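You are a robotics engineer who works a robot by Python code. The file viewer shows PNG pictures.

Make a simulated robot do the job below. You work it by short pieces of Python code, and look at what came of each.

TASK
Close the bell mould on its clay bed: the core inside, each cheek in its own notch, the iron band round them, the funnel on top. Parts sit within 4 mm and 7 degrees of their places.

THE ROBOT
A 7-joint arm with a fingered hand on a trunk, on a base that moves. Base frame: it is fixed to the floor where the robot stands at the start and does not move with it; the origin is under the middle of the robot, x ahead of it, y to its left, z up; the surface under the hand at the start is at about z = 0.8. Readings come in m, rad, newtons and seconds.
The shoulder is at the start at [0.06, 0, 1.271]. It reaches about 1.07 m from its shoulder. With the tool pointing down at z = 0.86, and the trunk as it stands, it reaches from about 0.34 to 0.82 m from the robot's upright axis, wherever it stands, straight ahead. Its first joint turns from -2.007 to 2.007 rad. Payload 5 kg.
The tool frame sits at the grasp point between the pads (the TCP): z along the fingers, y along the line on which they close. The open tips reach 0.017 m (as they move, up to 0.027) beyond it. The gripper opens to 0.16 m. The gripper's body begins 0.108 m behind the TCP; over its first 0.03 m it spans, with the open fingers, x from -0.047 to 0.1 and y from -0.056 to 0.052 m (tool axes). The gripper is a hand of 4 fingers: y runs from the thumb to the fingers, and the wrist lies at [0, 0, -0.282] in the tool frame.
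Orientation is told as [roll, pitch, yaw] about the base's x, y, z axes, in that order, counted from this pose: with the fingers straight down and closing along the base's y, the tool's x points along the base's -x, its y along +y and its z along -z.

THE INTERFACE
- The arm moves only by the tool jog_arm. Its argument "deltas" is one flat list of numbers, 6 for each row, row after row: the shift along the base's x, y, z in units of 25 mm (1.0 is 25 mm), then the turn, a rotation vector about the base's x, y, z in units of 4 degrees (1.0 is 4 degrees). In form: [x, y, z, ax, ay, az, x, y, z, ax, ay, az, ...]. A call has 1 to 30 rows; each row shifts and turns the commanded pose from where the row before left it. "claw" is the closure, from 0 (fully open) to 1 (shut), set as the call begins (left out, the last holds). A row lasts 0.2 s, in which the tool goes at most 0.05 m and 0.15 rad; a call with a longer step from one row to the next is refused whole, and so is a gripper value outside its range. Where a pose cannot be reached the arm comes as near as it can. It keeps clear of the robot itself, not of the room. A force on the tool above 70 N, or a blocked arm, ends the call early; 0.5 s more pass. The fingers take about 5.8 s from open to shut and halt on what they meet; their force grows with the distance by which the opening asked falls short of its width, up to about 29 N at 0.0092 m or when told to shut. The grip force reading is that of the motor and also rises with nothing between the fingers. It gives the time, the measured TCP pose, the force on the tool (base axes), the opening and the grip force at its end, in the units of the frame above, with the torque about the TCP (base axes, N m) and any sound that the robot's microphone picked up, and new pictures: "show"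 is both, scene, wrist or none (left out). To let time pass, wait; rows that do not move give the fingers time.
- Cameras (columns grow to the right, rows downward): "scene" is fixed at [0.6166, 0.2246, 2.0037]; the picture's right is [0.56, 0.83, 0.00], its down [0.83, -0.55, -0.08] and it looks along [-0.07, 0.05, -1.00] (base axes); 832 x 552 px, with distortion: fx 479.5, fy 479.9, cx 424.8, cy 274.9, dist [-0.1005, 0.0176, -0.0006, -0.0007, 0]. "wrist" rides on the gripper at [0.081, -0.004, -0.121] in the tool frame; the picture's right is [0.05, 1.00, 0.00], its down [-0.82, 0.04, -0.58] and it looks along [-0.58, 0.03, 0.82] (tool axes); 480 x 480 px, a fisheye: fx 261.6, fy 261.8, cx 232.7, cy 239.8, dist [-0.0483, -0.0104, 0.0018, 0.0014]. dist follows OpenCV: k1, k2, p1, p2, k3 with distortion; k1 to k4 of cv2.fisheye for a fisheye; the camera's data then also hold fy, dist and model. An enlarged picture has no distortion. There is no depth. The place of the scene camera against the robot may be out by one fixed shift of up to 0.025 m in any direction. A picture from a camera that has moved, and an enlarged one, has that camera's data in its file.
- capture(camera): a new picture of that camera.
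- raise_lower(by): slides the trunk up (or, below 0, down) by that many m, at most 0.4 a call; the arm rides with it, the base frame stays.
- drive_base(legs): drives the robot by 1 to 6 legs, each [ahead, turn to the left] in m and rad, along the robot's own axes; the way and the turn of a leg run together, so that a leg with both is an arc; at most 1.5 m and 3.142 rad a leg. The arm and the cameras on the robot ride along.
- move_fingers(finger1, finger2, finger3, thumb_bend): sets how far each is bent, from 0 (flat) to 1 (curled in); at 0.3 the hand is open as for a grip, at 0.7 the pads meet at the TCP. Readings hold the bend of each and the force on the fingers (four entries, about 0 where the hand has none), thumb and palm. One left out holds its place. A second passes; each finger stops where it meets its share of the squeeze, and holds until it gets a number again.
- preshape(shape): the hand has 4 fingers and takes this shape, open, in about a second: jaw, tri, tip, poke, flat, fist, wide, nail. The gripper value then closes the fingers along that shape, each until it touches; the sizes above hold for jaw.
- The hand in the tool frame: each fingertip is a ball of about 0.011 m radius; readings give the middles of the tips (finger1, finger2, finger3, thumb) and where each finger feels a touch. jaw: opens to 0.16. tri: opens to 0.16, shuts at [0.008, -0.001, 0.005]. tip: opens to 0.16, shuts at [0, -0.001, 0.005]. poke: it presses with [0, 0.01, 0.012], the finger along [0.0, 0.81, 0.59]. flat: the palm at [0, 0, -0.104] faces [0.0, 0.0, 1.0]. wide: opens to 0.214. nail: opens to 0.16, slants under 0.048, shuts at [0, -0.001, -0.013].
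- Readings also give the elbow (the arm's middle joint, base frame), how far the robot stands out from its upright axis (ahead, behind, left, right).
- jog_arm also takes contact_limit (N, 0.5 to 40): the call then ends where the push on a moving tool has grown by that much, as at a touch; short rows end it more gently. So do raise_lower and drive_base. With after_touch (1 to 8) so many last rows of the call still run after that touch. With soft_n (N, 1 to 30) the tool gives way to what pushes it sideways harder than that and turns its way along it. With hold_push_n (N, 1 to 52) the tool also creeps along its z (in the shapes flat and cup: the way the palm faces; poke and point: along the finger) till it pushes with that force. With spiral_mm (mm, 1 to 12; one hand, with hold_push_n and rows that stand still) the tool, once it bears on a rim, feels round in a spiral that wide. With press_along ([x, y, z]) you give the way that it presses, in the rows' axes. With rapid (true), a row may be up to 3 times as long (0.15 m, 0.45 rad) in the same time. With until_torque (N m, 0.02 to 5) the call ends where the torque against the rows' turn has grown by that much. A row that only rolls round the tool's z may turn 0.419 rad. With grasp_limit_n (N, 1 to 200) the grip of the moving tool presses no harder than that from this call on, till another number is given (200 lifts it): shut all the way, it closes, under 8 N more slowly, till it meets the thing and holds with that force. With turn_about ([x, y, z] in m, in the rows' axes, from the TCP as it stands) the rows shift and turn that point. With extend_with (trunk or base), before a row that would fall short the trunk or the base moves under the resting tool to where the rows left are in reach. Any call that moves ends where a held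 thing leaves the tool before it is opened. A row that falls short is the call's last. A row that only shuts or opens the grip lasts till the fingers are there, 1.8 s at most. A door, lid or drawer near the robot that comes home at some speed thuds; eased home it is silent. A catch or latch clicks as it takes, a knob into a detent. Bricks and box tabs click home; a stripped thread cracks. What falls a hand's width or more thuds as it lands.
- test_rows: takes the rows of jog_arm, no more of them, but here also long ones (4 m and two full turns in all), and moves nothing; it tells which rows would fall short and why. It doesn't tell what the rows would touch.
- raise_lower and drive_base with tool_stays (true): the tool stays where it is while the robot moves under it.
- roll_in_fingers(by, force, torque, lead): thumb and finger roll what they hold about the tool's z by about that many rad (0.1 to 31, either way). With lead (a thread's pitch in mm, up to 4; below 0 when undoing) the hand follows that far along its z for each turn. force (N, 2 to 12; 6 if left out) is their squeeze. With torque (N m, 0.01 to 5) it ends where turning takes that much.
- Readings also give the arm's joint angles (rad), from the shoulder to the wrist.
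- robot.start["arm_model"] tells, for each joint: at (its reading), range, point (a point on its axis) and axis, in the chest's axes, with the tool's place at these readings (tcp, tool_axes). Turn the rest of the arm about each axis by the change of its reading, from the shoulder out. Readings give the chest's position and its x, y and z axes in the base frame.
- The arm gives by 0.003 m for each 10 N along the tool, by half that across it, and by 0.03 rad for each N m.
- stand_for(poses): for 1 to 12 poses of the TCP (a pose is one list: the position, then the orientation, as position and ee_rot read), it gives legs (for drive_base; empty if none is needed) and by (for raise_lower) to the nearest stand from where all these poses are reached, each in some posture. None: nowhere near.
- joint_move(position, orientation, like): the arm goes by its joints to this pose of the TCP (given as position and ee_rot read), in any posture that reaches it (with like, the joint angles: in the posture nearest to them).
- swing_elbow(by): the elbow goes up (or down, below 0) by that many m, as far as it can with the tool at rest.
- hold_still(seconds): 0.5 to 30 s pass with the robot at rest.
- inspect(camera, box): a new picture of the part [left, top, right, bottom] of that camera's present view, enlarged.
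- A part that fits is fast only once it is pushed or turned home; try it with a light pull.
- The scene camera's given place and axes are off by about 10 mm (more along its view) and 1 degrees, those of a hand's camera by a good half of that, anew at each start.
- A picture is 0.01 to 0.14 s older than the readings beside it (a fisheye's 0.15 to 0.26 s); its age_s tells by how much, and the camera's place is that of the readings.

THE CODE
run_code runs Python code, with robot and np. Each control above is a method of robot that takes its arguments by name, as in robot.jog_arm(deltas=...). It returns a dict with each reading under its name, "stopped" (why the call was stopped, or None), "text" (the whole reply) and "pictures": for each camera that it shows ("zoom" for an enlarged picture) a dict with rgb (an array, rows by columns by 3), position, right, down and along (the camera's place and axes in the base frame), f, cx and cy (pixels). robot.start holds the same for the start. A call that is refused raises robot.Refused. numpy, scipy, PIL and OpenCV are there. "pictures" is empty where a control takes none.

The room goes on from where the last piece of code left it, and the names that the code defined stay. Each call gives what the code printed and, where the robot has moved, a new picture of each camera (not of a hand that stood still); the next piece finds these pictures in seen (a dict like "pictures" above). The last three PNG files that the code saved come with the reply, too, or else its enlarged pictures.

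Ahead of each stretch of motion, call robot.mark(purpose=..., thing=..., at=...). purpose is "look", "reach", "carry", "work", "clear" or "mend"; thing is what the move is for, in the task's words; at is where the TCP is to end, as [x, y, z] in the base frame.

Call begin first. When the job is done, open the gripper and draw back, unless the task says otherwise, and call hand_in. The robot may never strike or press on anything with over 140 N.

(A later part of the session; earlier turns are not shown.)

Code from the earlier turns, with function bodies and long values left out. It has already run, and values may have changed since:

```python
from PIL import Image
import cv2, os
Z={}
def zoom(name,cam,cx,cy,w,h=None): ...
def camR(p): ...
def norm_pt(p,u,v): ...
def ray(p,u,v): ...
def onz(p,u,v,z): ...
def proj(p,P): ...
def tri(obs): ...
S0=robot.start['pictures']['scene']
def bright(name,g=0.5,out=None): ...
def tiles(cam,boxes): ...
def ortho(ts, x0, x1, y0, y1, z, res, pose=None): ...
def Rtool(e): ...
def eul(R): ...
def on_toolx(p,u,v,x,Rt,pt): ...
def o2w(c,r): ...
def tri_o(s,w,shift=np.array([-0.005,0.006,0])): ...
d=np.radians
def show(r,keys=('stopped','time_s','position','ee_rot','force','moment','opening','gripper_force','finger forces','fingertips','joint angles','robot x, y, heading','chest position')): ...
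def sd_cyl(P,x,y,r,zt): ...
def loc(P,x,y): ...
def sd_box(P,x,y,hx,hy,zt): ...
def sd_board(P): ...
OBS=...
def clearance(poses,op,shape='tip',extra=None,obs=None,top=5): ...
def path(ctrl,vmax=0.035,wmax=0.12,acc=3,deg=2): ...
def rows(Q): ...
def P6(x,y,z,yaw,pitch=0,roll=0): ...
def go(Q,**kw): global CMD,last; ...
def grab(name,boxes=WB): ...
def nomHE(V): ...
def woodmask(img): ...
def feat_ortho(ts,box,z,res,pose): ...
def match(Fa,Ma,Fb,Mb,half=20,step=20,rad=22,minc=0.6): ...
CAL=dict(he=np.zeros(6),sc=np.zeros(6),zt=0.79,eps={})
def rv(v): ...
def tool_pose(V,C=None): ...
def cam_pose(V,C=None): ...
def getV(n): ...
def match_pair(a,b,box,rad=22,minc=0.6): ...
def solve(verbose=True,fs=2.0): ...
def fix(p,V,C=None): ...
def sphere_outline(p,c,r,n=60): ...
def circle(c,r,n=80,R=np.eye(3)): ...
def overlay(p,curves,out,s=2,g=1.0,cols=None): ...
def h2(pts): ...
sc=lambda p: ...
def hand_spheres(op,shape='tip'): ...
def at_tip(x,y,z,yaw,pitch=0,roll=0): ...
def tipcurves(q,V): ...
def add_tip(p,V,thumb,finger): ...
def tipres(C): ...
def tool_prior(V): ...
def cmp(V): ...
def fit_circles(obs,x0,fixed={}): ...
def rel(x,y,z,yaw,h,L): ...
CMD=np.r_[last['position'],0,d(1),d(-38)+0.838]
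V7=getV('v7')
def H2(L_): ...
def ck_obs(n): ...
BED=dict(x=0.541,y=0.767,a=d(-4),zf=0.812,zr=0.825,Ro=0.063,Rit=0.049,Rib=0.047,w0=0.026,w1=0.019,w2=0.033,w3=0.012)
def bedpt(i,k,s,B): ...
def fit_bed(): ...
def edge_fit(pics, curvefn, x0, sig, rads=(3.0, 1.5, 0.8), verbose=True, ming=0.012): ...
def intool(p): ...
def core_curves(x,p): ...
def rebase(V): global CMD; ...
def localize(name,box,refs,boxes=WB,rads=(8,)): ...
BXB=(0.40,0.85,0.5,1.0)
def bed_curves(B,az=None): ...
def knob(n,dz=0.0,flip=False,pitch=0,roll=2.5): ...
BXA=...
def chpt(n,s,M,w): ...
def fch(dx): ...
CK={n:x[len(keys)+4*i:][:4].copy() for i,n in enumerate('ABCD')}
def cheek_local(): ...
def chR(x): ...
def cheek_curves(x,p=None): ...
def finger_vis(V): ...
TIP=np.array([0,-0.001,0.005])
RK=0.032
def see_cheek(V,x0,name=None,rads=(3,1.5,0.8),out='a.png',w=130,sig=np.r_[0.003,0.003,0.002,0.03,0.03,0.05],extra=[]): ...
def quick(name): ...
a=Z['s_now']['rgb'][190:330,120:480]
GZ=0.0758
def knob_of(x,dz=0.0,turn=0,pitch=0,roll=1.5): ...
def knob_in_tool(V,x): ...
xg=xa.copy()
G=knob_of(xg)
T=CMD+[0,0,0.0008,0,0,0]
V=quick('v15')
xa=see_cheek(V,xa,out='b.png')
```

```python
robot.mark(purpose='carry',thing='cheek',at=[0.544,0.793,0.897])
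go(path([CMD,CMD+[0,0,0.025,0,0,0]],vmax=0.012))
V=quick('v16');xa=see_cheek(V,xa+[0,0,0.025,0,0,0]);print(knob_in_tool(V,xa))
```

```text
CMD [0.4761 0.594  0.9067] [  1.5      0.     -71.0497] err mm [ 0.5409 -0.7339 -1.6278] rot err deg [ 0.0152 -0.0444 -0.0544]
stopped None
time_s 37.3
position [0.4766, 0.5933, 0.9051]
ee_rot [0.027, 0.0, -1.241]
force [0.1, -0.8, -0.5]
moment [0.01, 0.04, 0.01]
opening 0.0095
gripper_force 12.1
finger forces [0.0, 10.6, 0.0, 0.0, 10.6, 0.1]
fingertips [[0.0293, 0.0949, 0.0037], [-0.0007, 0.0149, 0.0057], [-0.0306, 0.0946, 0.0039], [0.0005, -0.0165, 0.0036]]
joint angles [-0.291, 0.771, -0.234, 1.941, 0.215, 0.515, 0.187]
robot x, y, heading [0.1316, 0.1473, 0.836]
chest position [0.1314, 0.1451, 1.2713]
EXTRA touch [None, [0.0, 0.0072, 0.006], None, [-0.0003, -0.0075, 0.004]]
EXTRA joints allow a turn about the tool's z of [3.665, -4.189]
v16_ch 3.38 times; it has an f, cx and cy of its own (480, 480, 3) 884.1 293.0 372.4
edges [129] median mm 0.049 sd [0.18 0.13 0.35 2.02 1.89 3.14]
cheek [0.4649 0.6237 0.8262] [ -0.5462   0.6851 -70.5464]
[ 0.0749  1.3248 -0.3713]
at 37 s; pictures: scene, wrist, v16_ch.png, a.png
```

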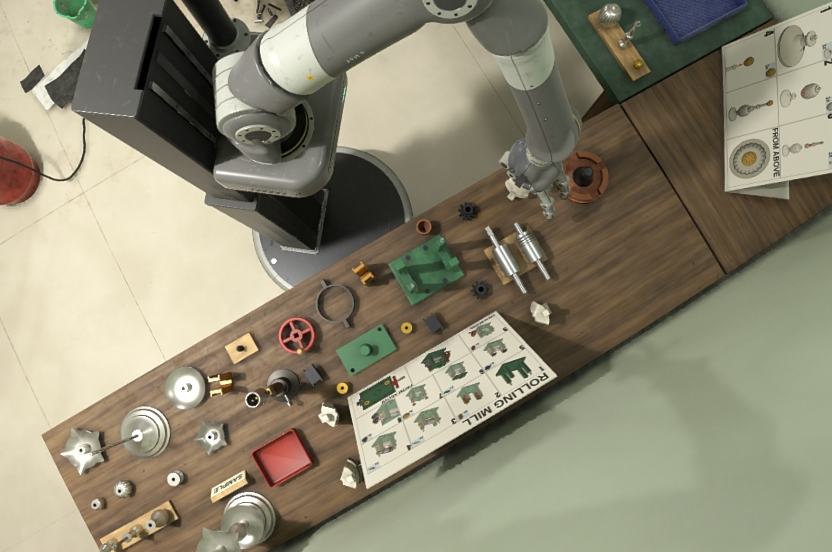

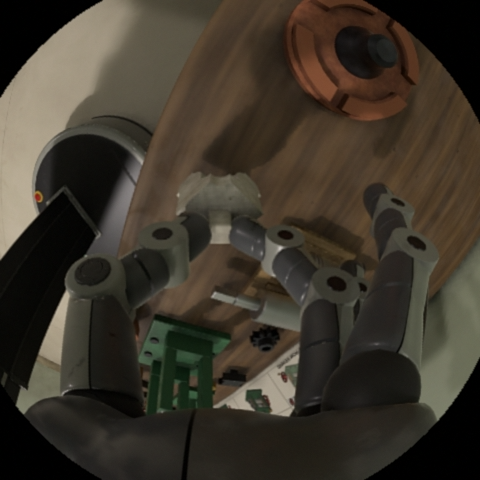

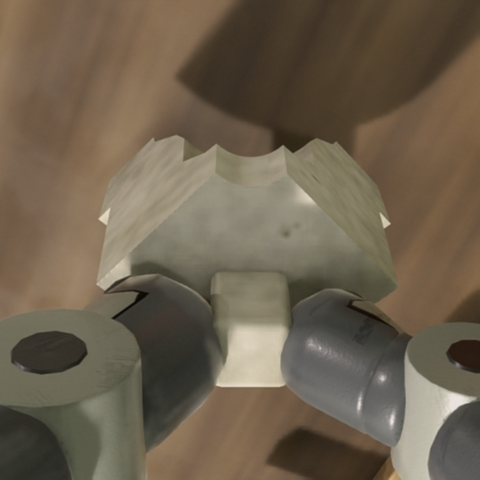

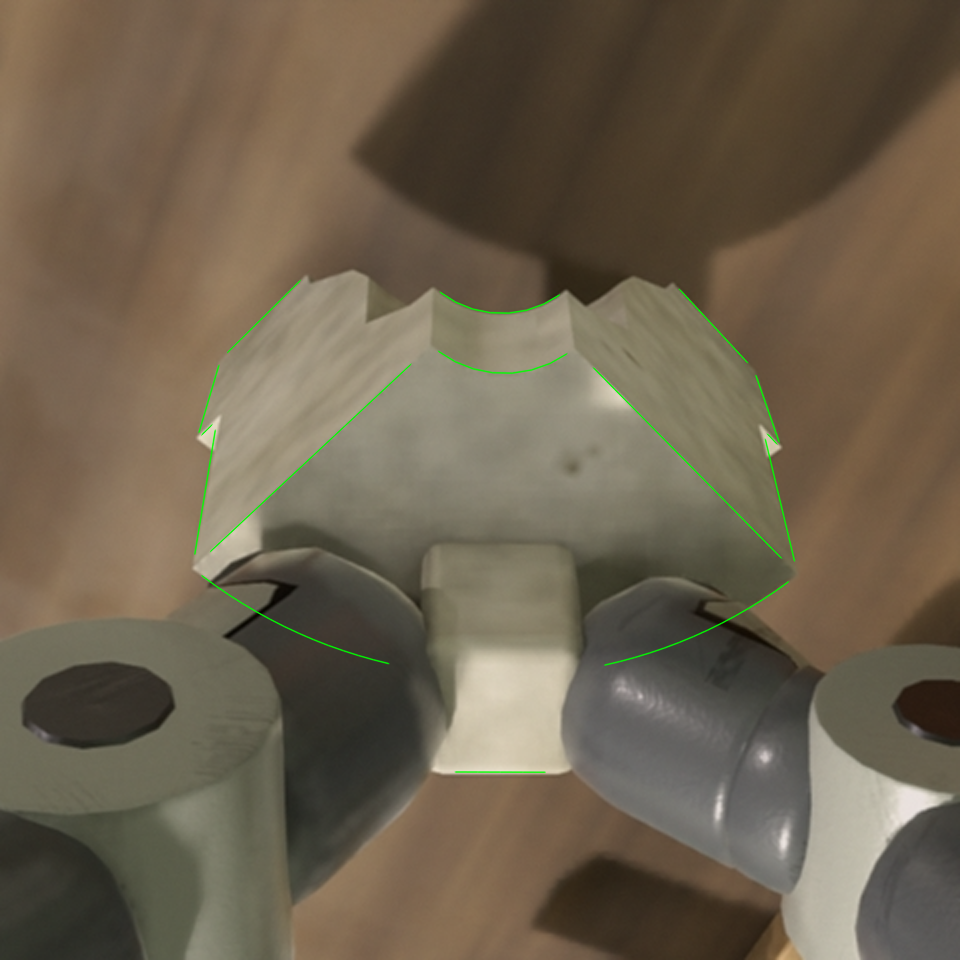

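```python
def inhand(V,x):
    tp,tR=tool_pose(V);return tR.T@(x[:3]-tp),tR.T@chR(x)
def tool_for(IH,pos,az,near):
    R=rv([0,0,az])@IH[1].T;e=eul(R);e[2]+=2*np.pi*np.round((d(near)-e[2])/(2*np.pi));return np.r_[pos-R@IH[0],e]
def seat(i,dz=0,out=0.0008,tang=0):
    az=BED['a']+i*np.pi/2;return np.r_[BED['x'],BED['y'],BED['zf']+dz]+rv([0,0,az])@[out,tang,0],az
HELD=[[0.004,0,0.035,0.03],[0.004,0.012,0.06,0.026],[0.004,-0.012,0.06,0.026],[-0.015,0,0.07,0.015]]
OBS.pop('chA');OBS['core']=lambda P:sd_cyl(P,BED['x'],BED['y'],0.017,0.858)
IH=inhand(V,xa)
T=tool_for(IH,*seat(1,0.022),86);print(T[:3],np.degrees(T[3:]))
Q=path([CMD,CMD+[0,0,0.08,0,0,d(20)],T+[0,0,0.075,0,0,0],T],vmax=0.03,wmax=0.14)
print(len(Q),clearance(Q,0.012,extra=HELD))
robot.mark(purpose='carry',thing='cheek',at=(T[:3]-[0,0,0.022]).tolist())
go(Q)
def predicted(V,IH):
    tp,tR=tool_pose(V);R=tR@IH[1];z=R[:,2];t=np.cross([0,0,1],z);Rz=rv(t).T@R
    return np.r_[tp+tR@IH[0],t[:2],np.arctan2(Rz[1,0],Rz[0,0])]
V=localize('v17',BXB,['scene','v8'],rads=(10,));print(CAL['he']*1000);fit_bed()
xa=see_cheek(V,predicted(V,IH));print(knob_in_tool(V,xa))
q=fix(zoom('v17_bed','wrist',222,160,170),V);overlay(q,bed_curves(BED),'b.png',g=0.7);
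```

```text
[0.5447 0.7937 0.9187] [ 2.3721  0.2949 85.4091]
24 [('core', (-0.0128, 23, [0.004, -0.012, 0.06])), ('rolls', (0.0109, 0, [0.004, 0.012, 0.06])), ('chB', (0.1742, 0, [-0.03, 0.124, -0.014])), ('mill', (0.1839, 0, [-0.03, -0.036, -0.122])), ('board', (0.2459, 0, [-0.03, 0.124, -0.014]))]
CMD [0.5447 0.7937 0.9187] [ 2.3721  0.2949 85.4091] err mm [ 0.2525 -1.7424 -2.3956] rot err deg [ 0.0883 -0.4326 -0.0939]
stopped None
time_s 42.4
position [0.545, 0.792, 0.9163]
ee_rot [0.034, 0.003, 1.489]
force [0.8, -0.3, -1.4]
moment [0.01, 0.01, 0.01]
opening 0.0095
gripper_force 12.1
finger forces [0.0, 10.6, 0.0, 0.0, 10.6, 0.0]
fingertips [[0.0293, 0.0949, 0.0037], [-0.0007, 0.0149, 0.0057], [-0.0306, 0.0946, 0.0039], [0.0005, -0.0165, 0.0036]]
joint angles [0.002, 1.176, 0.337, 1.035, -0.656, 1.171, -2.217]
robot x, y, heading [0.1316, 0.1473, 0.836]
chest position [0.1315, 0.145, 1.2713]
EXTRA touch [None, [-0.0001, 0.0074, 0.0062], None, [0.0006, -0.0075, 0.0034]]
EXTRA joints allow a turn about the tool's z of [6.109, -0.873]
v17 scene 110 median shift [ 0.9839 -0.5576]
v17 v8 68 median shift [ 1.1183 -0.612 ]
v17 read [-0.73 -0.25 -1.75] [ 0.2 -2.4  1.2]
v17 camd [ 0.86 -0.38 -2.02] [ 2.3 -0.6 -0.2]
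v17 cmd [-0.98  1.49  0.64] [-1.3  5.1  2.8]
[  3.2218   5.1799  -3.3393 -15.5202   8.2888  -1.8853]
rms 0.5663758215960407 {'x': 0.5415, 'y': 0.7609, 'a': -0.0703, 'zf': 0.8167, 'zr': 0.8264, 'Ro': 0.0641, 'Rit': 0.0492, 'Rib': 0.0484, 'w0': 0.0264, 'w1': 0.0192, 'w2': 0.0333, 'w3': 0.0123} -4.025431579921556
v17_ch 3.38 times; it has an f, cx and cy of its own (480, 480, 3) 884.9 292.8 368.9
edges [126] median mm 0.035 sd [0.18 0.12 0.31 2.   1.88 3.27]
cheek [0.5433 0.7601 0.8382] [ 0.0827 -0.3161 85.7896]
[ 0.3999  1.3179 -0.961 ]
v17_bed 2.22 times; it has an f, cx and cy of its own (480, 480, 3) 579.8 273.3 467.6
at 42 s; pictures: scene, wrist, a.png, v17_bed.png, b.png
```

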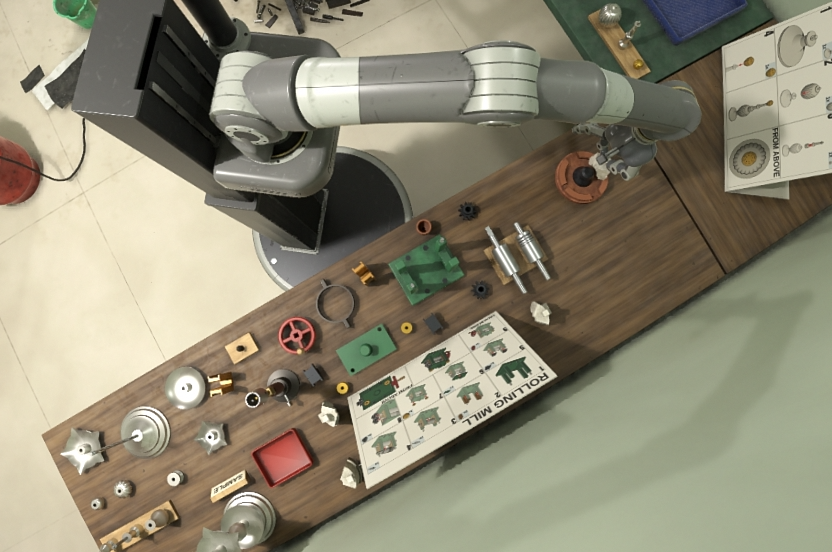

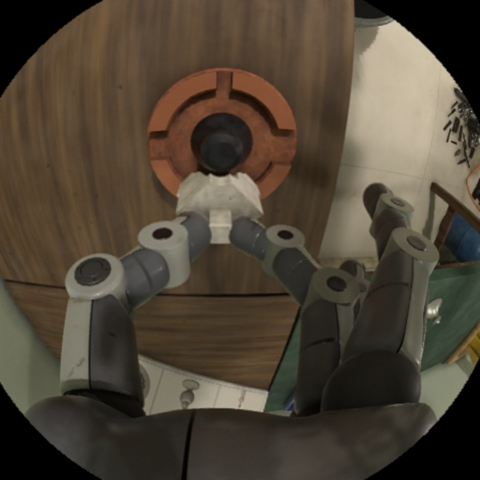

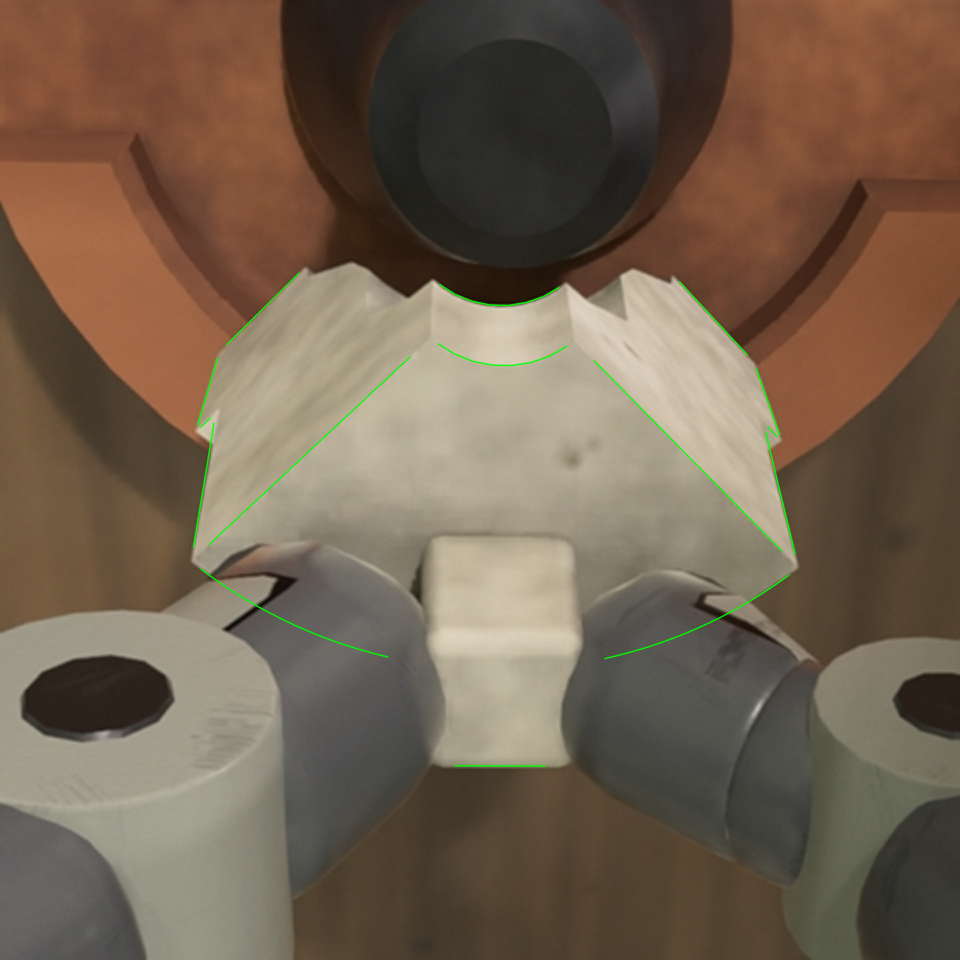

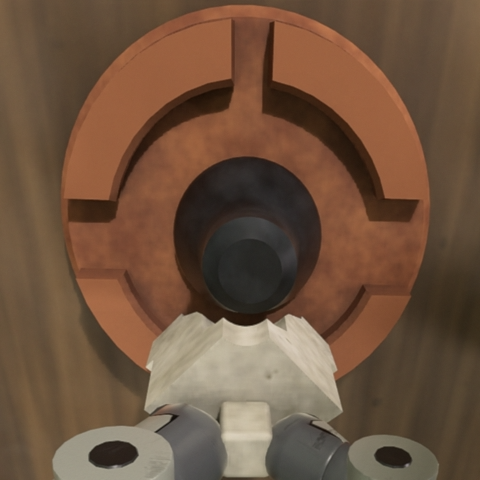

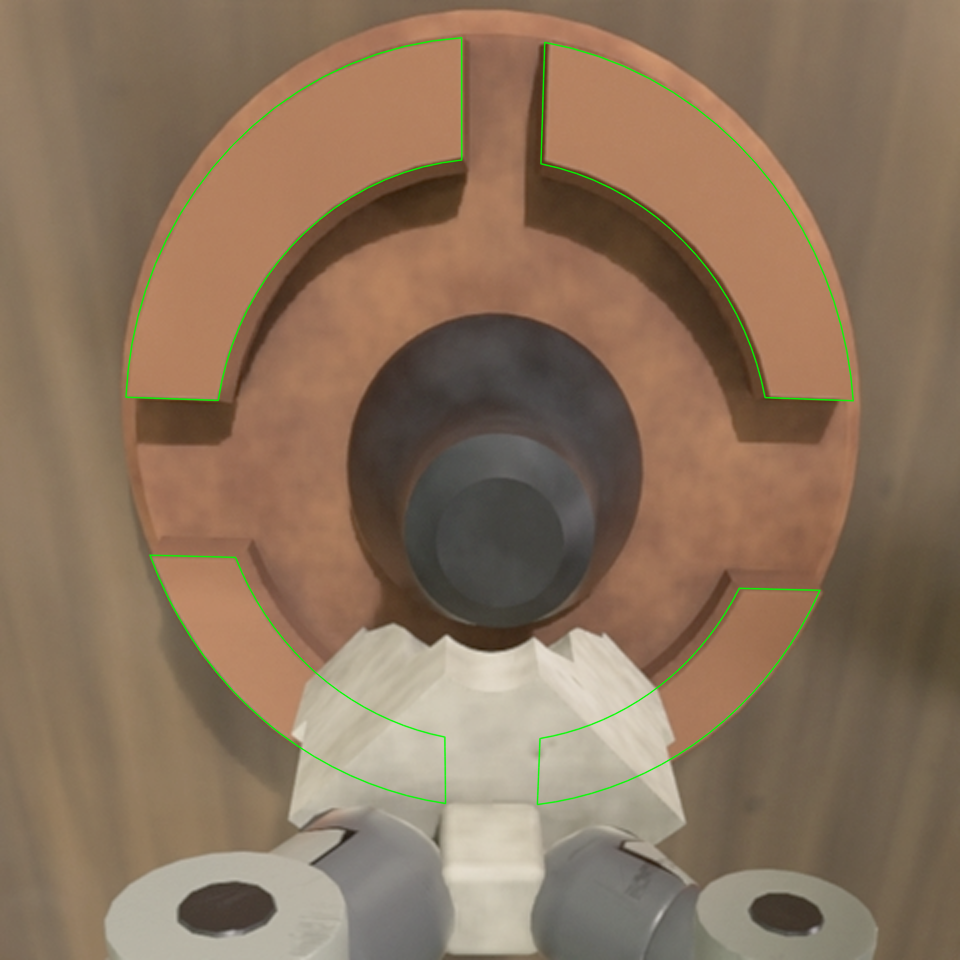

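```python
def bed_vis(P,x,p):
    if 'om' not in p:
        f=cv2.GaussianBlur(p['rgb'],(0,0),1).astype(np.float32)+1
        rg=f[...,0]/f[...,1];o=((rg>1.45)&(f[...,0]>60)).astype(np.uint8);gray=((rg<1.12)&(f[...,1]/f[...,2]<1.3)).astype(np.uint8)
        p['om']=cv2.dilate(o,np.ones((11,11),np.uint8))&(1-cv2.dilate(gray,np.ones((9,9),np.uint8)))
    uv=np.round(proj(p,P)).astype(int);h_,w_=p['om'].shape
    return p['om'][np.clip(uv[:,1],0,h_-1),np.clip(uv[:,0],0,w_-1)]>0
pics=[]
for n in ('v8','v9','v10','v11','v17'):
    q=fix(Z[n+'_bed'],getV(n));q['vis']=bed_vis;pics.append(q)
ks=['x','y','a','zr','Ro','Rit','w0','w1','w2','w3']
xb=edge_fit(pics,lambda x,p:bed_curves({**BED,**dict(zip(ks,x))}),[BED[k] for k in ks],np.r_[0.002,0.002,0.03,0.002,[0.002]*6],rads=(1.2,0.7))
BED.update({k:float(v) for k,v in zip(ks,xb)});BED['zf']=BED['zr']-0.0098;print({k:round(v,4) for k,v in BED.items()},CAL['zt'])
def see_bed(V,q=None,out='b.png',update=True):
    if q is None:
        uv=proj(fix(V['full'],V),[[BED['x'],BED['y'],BED['zr']]])[0];q=fix(zoom(V['name']+'_bed','wrist',uv[0],uv[1]+8,150),V);q['vis']=bed_vis
    k4=['x','y','a','zr']
    x=edge_fit([q],lambda x,p:bed_curves({**BED,**dict(zip(k4,x))}),[BED[k] for k in k4],np.r_[0.002,0.002,0.02,0.001],rads=(2,1,0.7))
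    print('bed shift',((x-[BED[k] for k in k4])*1000).round(2))
    if update: BED.update({k:float(v) for k,v in zip(k4,x)});BED['zf']=BED['zr']-0.0098
    if out: overlay(q,bed_curves(BED),out,g=0.8)
    return q
for q in pics[:-1]: see_bed(None,q,None,False)
see_bed(None,pics[-1])
def seat_err(x,i):
    p0,az=seat(i,0,0);e=rv([0,0,-az])@(x[:3]-p0);t=rv([0,0,-az])@np.r_[x[3:5],0]
    b=rv([0,0,-az])@(x[:3]+chR(x)@[0.038,0,0]-p0)-[0.038,0,0]
    print('apex out,tang,up mm',(e*1000).round(2),'foot',(b*1000).round(2),'tilt(rad,tang axis) deg',np.degrees(t[:2]).round(2),'yaw deg',round(float(np.degrees((x[5]-az+np.pi)%(2*np.pi)-np.pi)),2))
seat_err(xa,1)
```

```text
edges [155, 174, 165, 222, 168] median mm 0.065 sd [0.02 0.01 0.37 0.05 0.02 0.02 0.08 0.09 0.07 0.09]
{'x': 0.5412, 'y': 0.7608, 'a': -0.0703, 'zf': 0.8173, 'zr': 0.8271, 'Ro': 0.064, 'Rit': 0.0494, 'Rib': 0.0484, 'w0': 0.0266, 'w1': 0.0197, 'w2': 0.0336, 'w3': 0.0125} 0.8013226391314348
edges [155] median mm 0.014 sd [0.05 0.04 0.87 0.15]
bed shift [-0.    0.   -0.01  0.19]
edges [173] median mm 0.042 sd [0.04 0.03 0.82 0.1 ]
bed shift [ 0.02  0.02 -0.01  0.22]
edges [164] median mm 0.016 sd [0.04 0.04 0.9  0.09]
bed shift [ 0.01  0.04 -0.02  0.14]
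edges [221] median mm 0.003 sd [0.05 0.05 0.63 0.09]
bed shift [-0.15 -0.13  0.58  0.16]
edges [168] median mm 0.014 sd [0.04 0.03 0.81 0.12]
bed shift [-0.11  0.09  0.72  0.16]
apex out,tang,up mm [-0.62 -2.23 20.74] foot [-0.63 -2.38 20.81] tilt(rad,tang axis) deg [-0.31 -0.1 ] yaw deg -0.23
at 42 s; pictures: b.png
```

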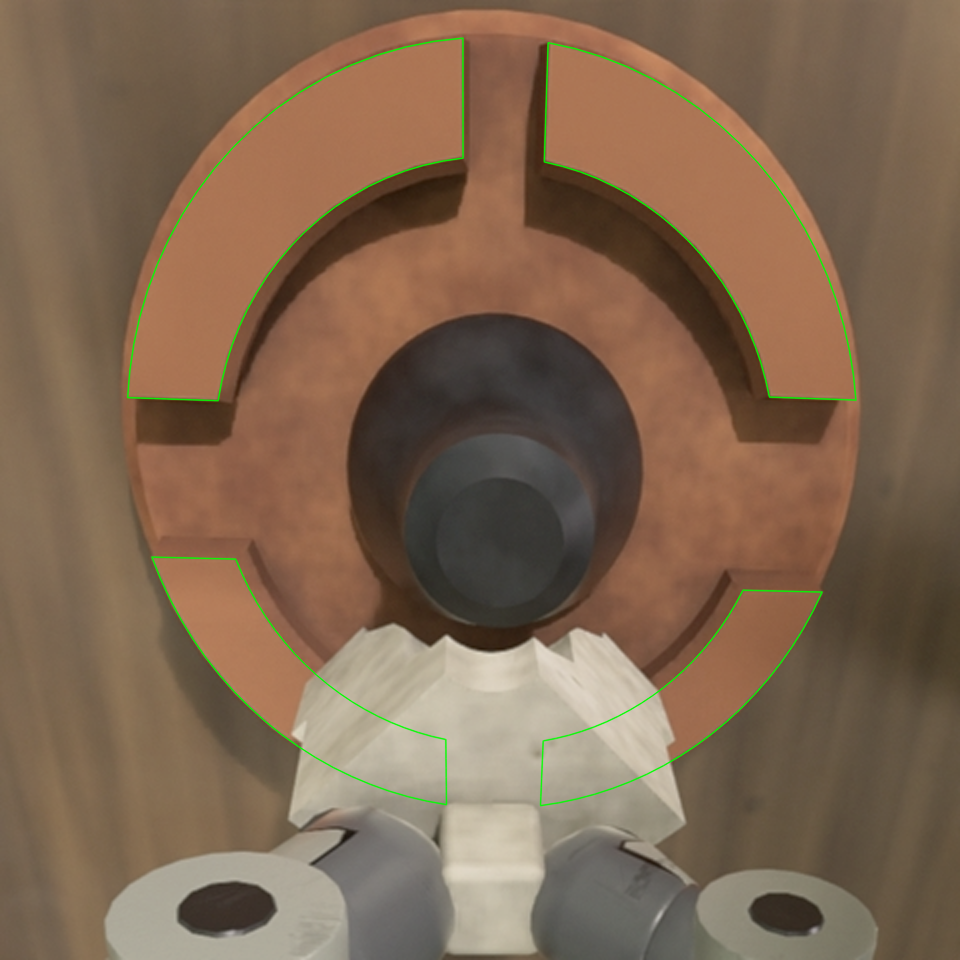

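```python
def rebase_full(V):
    global CMD
    tp,tR=tool_pose(V);e=eul(tR);e[2]+=2*np.pi*np.round((CMD[5]-e[2])/(2*np.pi));CMD=np.r_[tp,e]
def lower_to(V,x,i,dzs,out=0.001,tang=0,limit=3):
    IH=inhand(V,x);rebase_full(V)
    Q=[CMD]+[tool_for(IH,*seat(i,z,out,tang),np.degrees(CMD[5])) for z in dzs]
    go(Q,contact_limit=limit);return IH
NV=[18]
def check_place(IH,i):
    NV[0]+=1
    V=localize('v%d'%NV[0],BXB,['scene','v8'],rads=(8,))
    see_bed(V,out=None);x=see_cheek(V,predicted(V,IH),extra=bed_curves(BED));print('knob in tool',knob_in_tool(V,x));seat_err(x,i);return V,x
robot.mark(purpose='carry',thing='cheek',at=[0.543,0.794,0.897])
IH=lower_to(V,xa,1,[0.018,0.014,0.011,0.008,0.006,0.004])
V,xa=check_place(IH,1)
```

```text
CMD [0.5439 0.7942 0.9013] [ 2.3943  0.3054 85.4751] err mm [-0.4293  1.5446  0.4483] rot err deg [-0.0684  0.3622  0.3518]
stopped None
time_s 43.9
position [0.5435, 0.7957, 0.9017]
ee_rot [0.048, 0.007, 1.498]
force [0.2, -0.3, -0.6]
moment [0.0, 0.02, 0.0]
opening 0.0095
gripper_force 12.3
finger forces [0.0, 10.5, 0.0, 0.0, 10.6, 0.1]
fingertips [[0.0293, 0.0949, 0.0037], [-0.0007, 0.0149, 0.0057], [-0.0306, 0.0946, 0.0039], [0.0005, -0.0165, 0.0036]]
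joint angles [-0.003, 1.215, 0.34, 1.0, -0.656, 1.178, -2.232]
robot x, y, heading [0.1316, 0.1473, 0.836]
chest position [0.1315, 0.1451, 1.2713]
EXTRA touch [None, [-0.0003, 0.0071, 0.0066], None, [0.0003, -0.0078, 0.0037]]
EXTRA joints allow a turn about the tool's z of [5.934, -0.873]
v19 scene 103 median shift [ 0.0104 -0.1649]
v19 v8 73 median shift [-0.3764 -0.1438]
v19 read [-0.21  1.05 -1.06] [-0.2 -0.5  2.4]
v19 camd [ 0.37  0.18 -1.25] [ 0.4 -0.3  0.7]
v19 cmd [ 0.22 -0.5  -1.51] [ 1.  -6.8 -3.7]
v19_bed 2.51 times; it has an f, cx and cy of its own (480, 480, 3) 657.5 289.4 507.1
edges [153] median mm 0.038 sd [0.04 0.03 0.87 0.12]
bed shift [ 0.01  0.09 -0.52 -0.  ]
v19_ch 3.38 times; it has an f, cx and cy of its own (480, 480, 3) 884.9 292.8 368.9
edges [129] median mm 0.035 sd [0.17 0.11 0.3  1.99 1.86 3.13]
cheek [0.5407 0.7614 0.8234] [-0.619   0.2937 86.2463]
knob in tool [ 0.47   1.338 -1.076]
apex out,tang,up mm [0.46 0.5  5.99] foot [0.46 0.67 5.57] tilt(rad,tang axis) deg [0.25 0.64] yaw deg 0.26
at 44 s; pictures: scene, wrist, v19_bed.png, v19_ch.png, a.png
```

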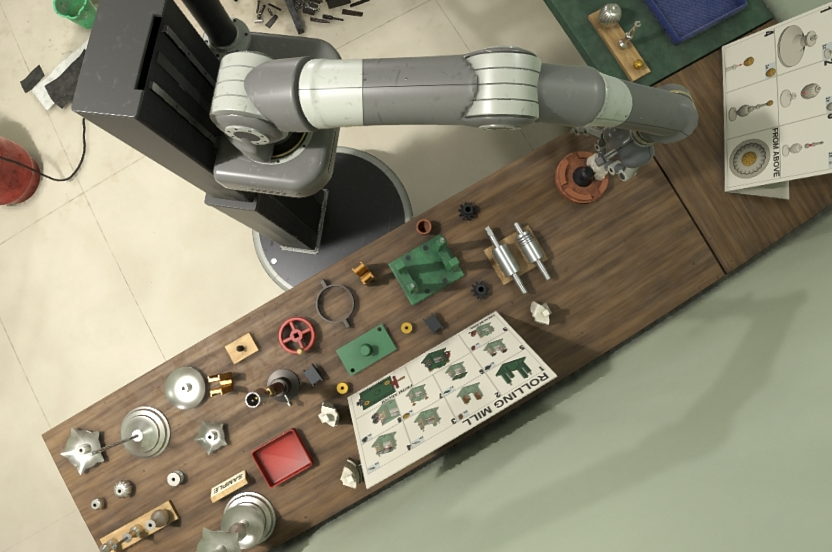

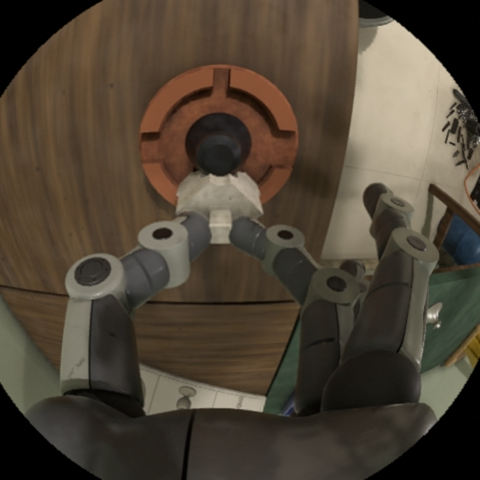

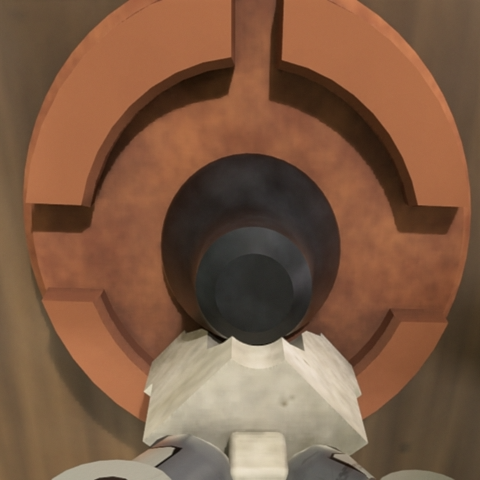

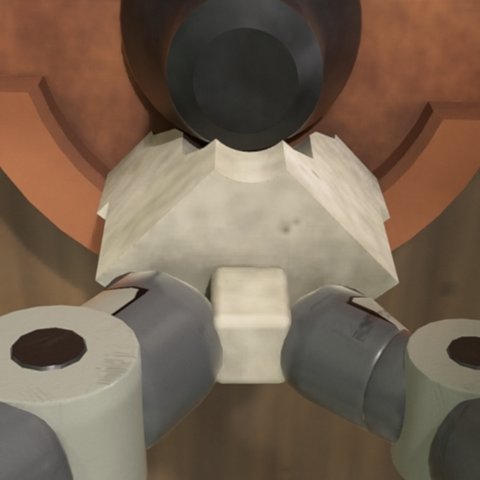

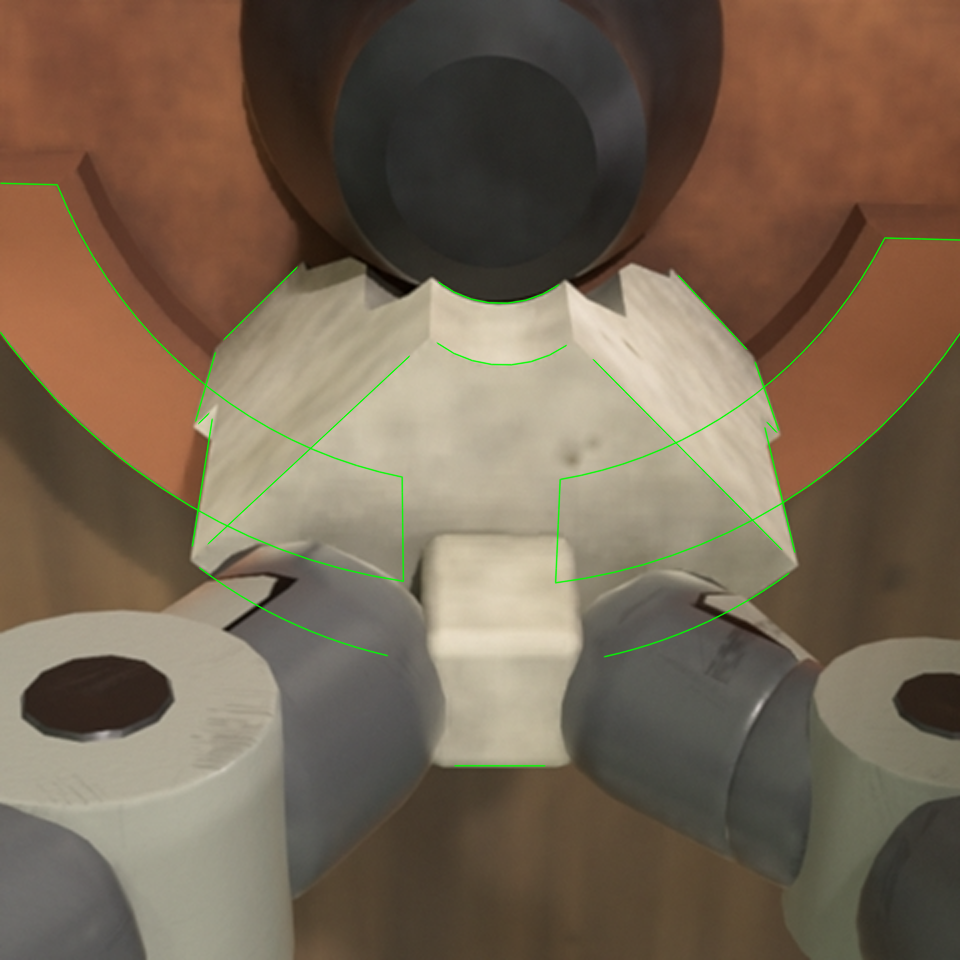

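```python
def settle(V,x,i,dzs,out=0.001,tang=0,limit=2.5):
    rebase_full(V)
    p0,az=seat(i,0,out,tang);dl=p0+rv([0,0,az])@[0.038,0,0]-(x[:3]+chR(x)@[0.038,0,0])
    go([CMD]+[CMD+np.r_[dl+[0,0,z],0,0,0] for z in dzs],contact_limit=limit);return inhand(V,x)
IH=settle(V,xa,1,[0.004,0.0025,0.0015,0.0007,0,-0.0006,-0.0012])
V,xa=check_place(IH,1)
```

```text
CMD [0.5436 0.7947 0.8975] [ 2.7502  0.2865 85.7718] err mm [0. 0. 0.] rot err deg [0. 0. 0.]
stopped stopped in row 6: the force on the tool changed by as much as was asked; the commanded pose now lies on the row's line, as far along as the tool got
time_s 45.7
position [0.5436, 0.7947, 0.8975]
ee_rot [0.048, 0.005, 1.497]
force [0.0, -0.1, 0.5]
moment [-0.04, -0.03, -0.03]
opening 0.0098
gripper_force 12.4
finger forces [0.0, 10.8, 0.0, 0.0, 10.6, 0.0]
fingertips [[0.0293, 0.0949, 0.0037], [-0.0007, 0.0149, 0.0057], [-0.0306, 0.0946, 0.0039], [0.0005, -0.0165, 0.0036]]
joint angles [-0.003, 1.222, 0.339, 0.997, -0.656, 1.171, -2.232]
robot x, y, heading [0.1316, 0.1473, 0.836]
chest position [0.1314, 0.1449, 1.2713]
EXTRA touch [None, [-0.0002, 0.0072, 0.0065], None, [-0.0003, -0.0067, 0.0038]]
EXTRA joints allow a turn about the tool's z of [5.934, -0.873]
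EXTRA stopped in row 6 the force on the tool changed by as much as was asked; the commanded pose now lies on the row's line, as far along as the tool got
v20 scene 106 median shift [-0.5954 -1.0314]
v20 v8 71 median shift [-0.1798 -0.9643]
v20 read [-0.66  0.23  0.39] [ 1.6 -0.4  1.3]
v20 camd [0.98 0.46 1.07] [ 1.  -0.5  1.5]
v20 cmd [-0.66  0.23  0.39] [ 1.6 -0.4  1.3]
v20_bed 2.54 times; it has an f, cx and cy of its own (480, 480, 3) 663.6 286.2 502.1
edges [150] median mm 0.018 sd [0.04 0.03 0.88 0.11]
bed shift [0.02 0.02 0.11 0.16]
v20_ch 3.38 times; it has an f, cx and cy of its own (480, 480, 3) 884.1 293.0 372.4
edges [128] median mm 0.044 sd [0.18 0.11 0.3  1.99 1.89 3.19]
cheek [0.5411 0.7616 0.8177] [-0.3199  0.2739 86.1485]
knob in tool [ 0.4986  1.3897 -1.1369]
apex out,tang,up mm [0.66 0.06 0.07] foot [ 0.66  0.17 -0.15] tilt(rad,tang axis) deg [0.25 0.34] yaw deg 0.16
at 46 s; pictures: scene, wrist, v20_bed.png, v20_ch.png, a.png
```

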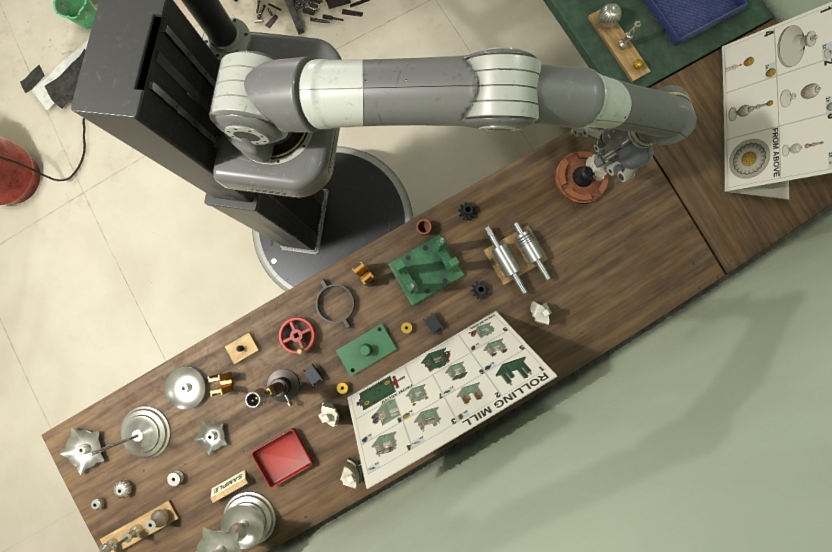

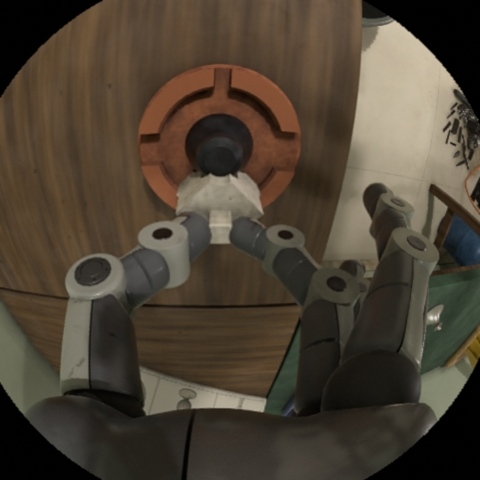

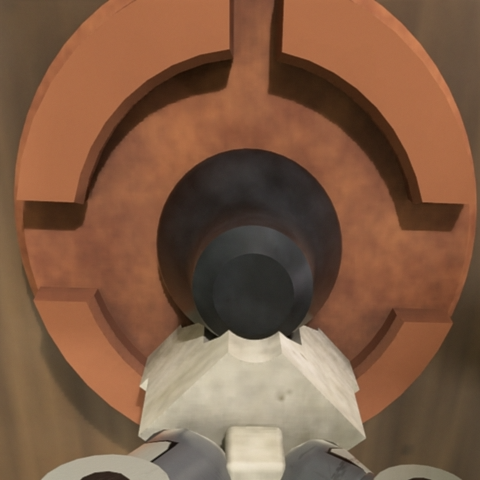

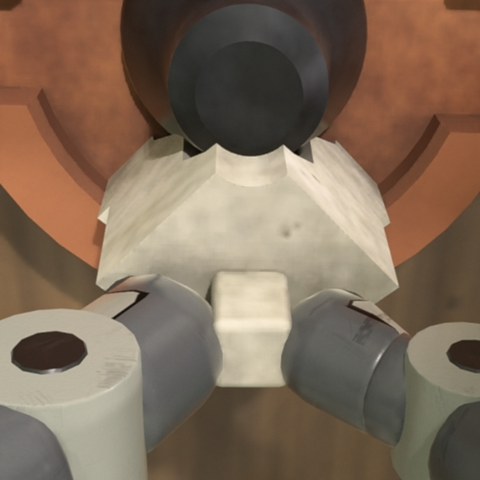

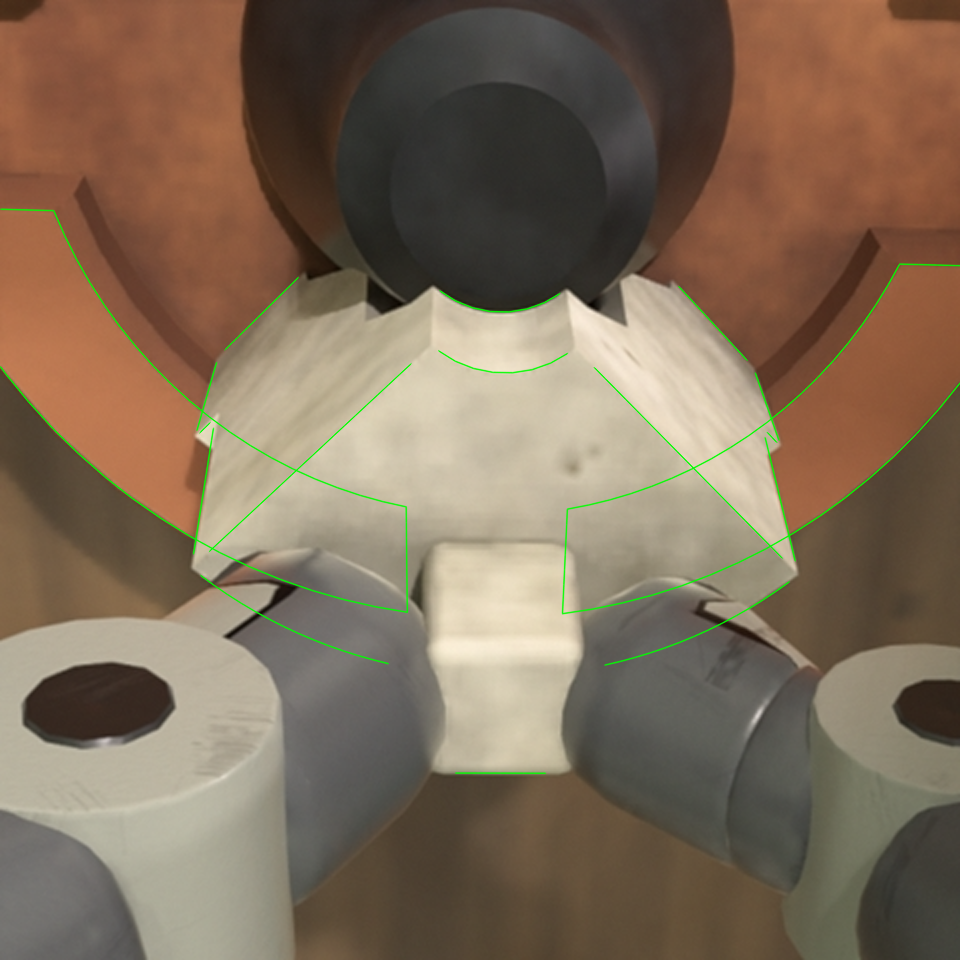

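```python
def release(V,x,i,claw=0.83):
    rebase_full(V)
    robot.mark(purpose='clear',thing='cheek',at=(CMD[:3]+[0,0,0.02]).tolist())
    go([CMD]+[CMD+[0,0,z,0,0,0] for z in (0.00005,0.0001,0.0005,0.0015,0.003,0.006,0.012,0.02)],claw=claw)
    NV[0]+=1
    V=localize('v%d'%NV[0],BXB,['scene','v8'],rads=(8,));see_bed(V,out=None)
    x=see_cheek(V,x,extra=bed_curves(BED));seat_err(x,i);return V,x
V,xa=release(V,xa,1);PLACED={1:xa}
print('mill top',tri([(sc(S0),440,238),(fix(V7['full'],V7),104,10)]))
OBS['mill']=lambda P:sd_box(P,0.513,0.30,0.062,0.078,0.99)
OBS['rolls']=lambda P:sd_box(P,0.61,0.51,0.1,0.068,0.865)
OBS['core']=lambda P:sd_cyl(P,BED['x'],BED['y'],0.042,0.896)
TIP=np.array([0,-0.0003,0.005])
xb=np.r_[CK['B'][:2],CAL['zt'],0,0,CK['B'][2]]
G=knob_of(xb,0,-180,0,2.2);print(G,clearance([G],0.028))
rebase_full(V)
Q=path([CMD,CMD+[0,0,0.07,0,0,d(-15)],G+[-0.03,0.10,0.13,0,0,d(10)],G+[0,0,0.09,0,0,0],G+[0,0,0.04,0,0,0]],vmax=0.04,wmax=0.145)
print(len(Q),clearance(Q,0.028));print(robot.test_rows(deltas=rows(Q))['text'])
```

```text
CMD [0.5443 0.7945 0.9171] [ 2.7657  0.3774 85.6969] err mm [-0.364   0.9321  0.0872] rot err deg [ 0.0895 -0.0222  0.0749]
stopped None
time_s 48.6
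position [0.5439, 0.7954, 0.9172]
ee_rot [0.048, 0.005, 1.497]
force [0.3, 0.0, -0.1]
moment [0.02, 0.01, 0.01]
opening 0.0276
gripper_force 0.0
finger forces [0.0, 0.1, 0.0, 0.0, 0.1, 0.0]
fingertips [[0.0306, 0.1223, -0.0145], [-0.0002, 0.0242, 0.0058], [-0.0301, 0.1238, -0.0124], [-0.0001, -0.026, 0.0045]]
joint angles [-0.002, 1.189, 0.342, 1.009, -0.656, 1.196, -2.241]
robot x, y, heading [0.1316, 0.1473, 0.836]
chest position [0.1315, 0.145, 1.2713]
EXTRA joints allow a turn about the tool's z of [5.934, -0.873]
v21 scene 112 median shift [0.3888 0.6081]
v21 v8 71 median shift [0.3814 0.5329]
v21 read [-0.37  0.35 -0.06] [-0.7  0.8  1. ]
v21 camd [-0.28 -0.77  0.55] [-1.   0.6 -0.4]
v21 cmd [-0.01 -0.58 -0.14] [-2.3  1.2 -0.3]
v21_bed 2.46 times; it has an f, cx and cy of its own (480, 480, 3) 644.5 285.9 518.7
edges [167] median mm 0.047 sd [0.04 0.03 0.81 0.12]
bed shift [-0.   -0.02 -0.04 -0.06]
v21_ch 3.32 times; it has an f, cx and cy of its own (480, 480, 3) 868.1 293.2 420.3
edges [153] median mm 0.029 sd [0.13 0.11 0.23 1.84 1.76 2.34]
cheek [0.5412 0.7615 0.8176] [ 0.0108 -0.0424 86.197 ]
apex out,tang,up mm [0.57 0.03 0.02] foot [0.57 0.17 0.02] tilt(rad,tang axis) deg [-0.04 -0.01] yaw deg 0.21
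mill top (array([0.5363, 0.3233, 1.072 ]), [0.038271469118978586, 0.038271469118978864])
[ 0.7602  0.4651  0.8822  0.0384  0.     -1.6597] [('chB', (-0.0133, 0, [0.0, -0.025, 0.004])), ('rolls', (0.0181, 0, [0.0, -0.028, -0.002])), ('board', (0.0313, 0, [-0.03, 0.05, -0.087])), ('wall', (0.0382, 0, [0.03, 0.124, -0.014])), ('mill', (0.131, 0, [-0.03, -0.036, -0.122]))]
27 [('core', (0.0036, 0, [0.0, -0.025, 0.004])), ('chB', (0.0267, 26, [0.0, -0.025, 0.004])), ('board', (0.0317, 26, [-0.03, 0.064, -0.069])), ('wall', (0.0382, 26, [0.03, 0.124, -0.014])), ('rolls', (0.0469, 26, [0.0, -0.025, 0.004]))]
every row is in reach
fingertips at the last pose, as now bent (base frame): [[0.884, 0.484, 0.94], [0.784, 0.463, 0.917], [0.879, 0.424, 0.939], [0.734, 0.467, 0.917]]
at 49 s; pictures: scene, wrist, v21_bed.png, v21_ch.png, a.png
```

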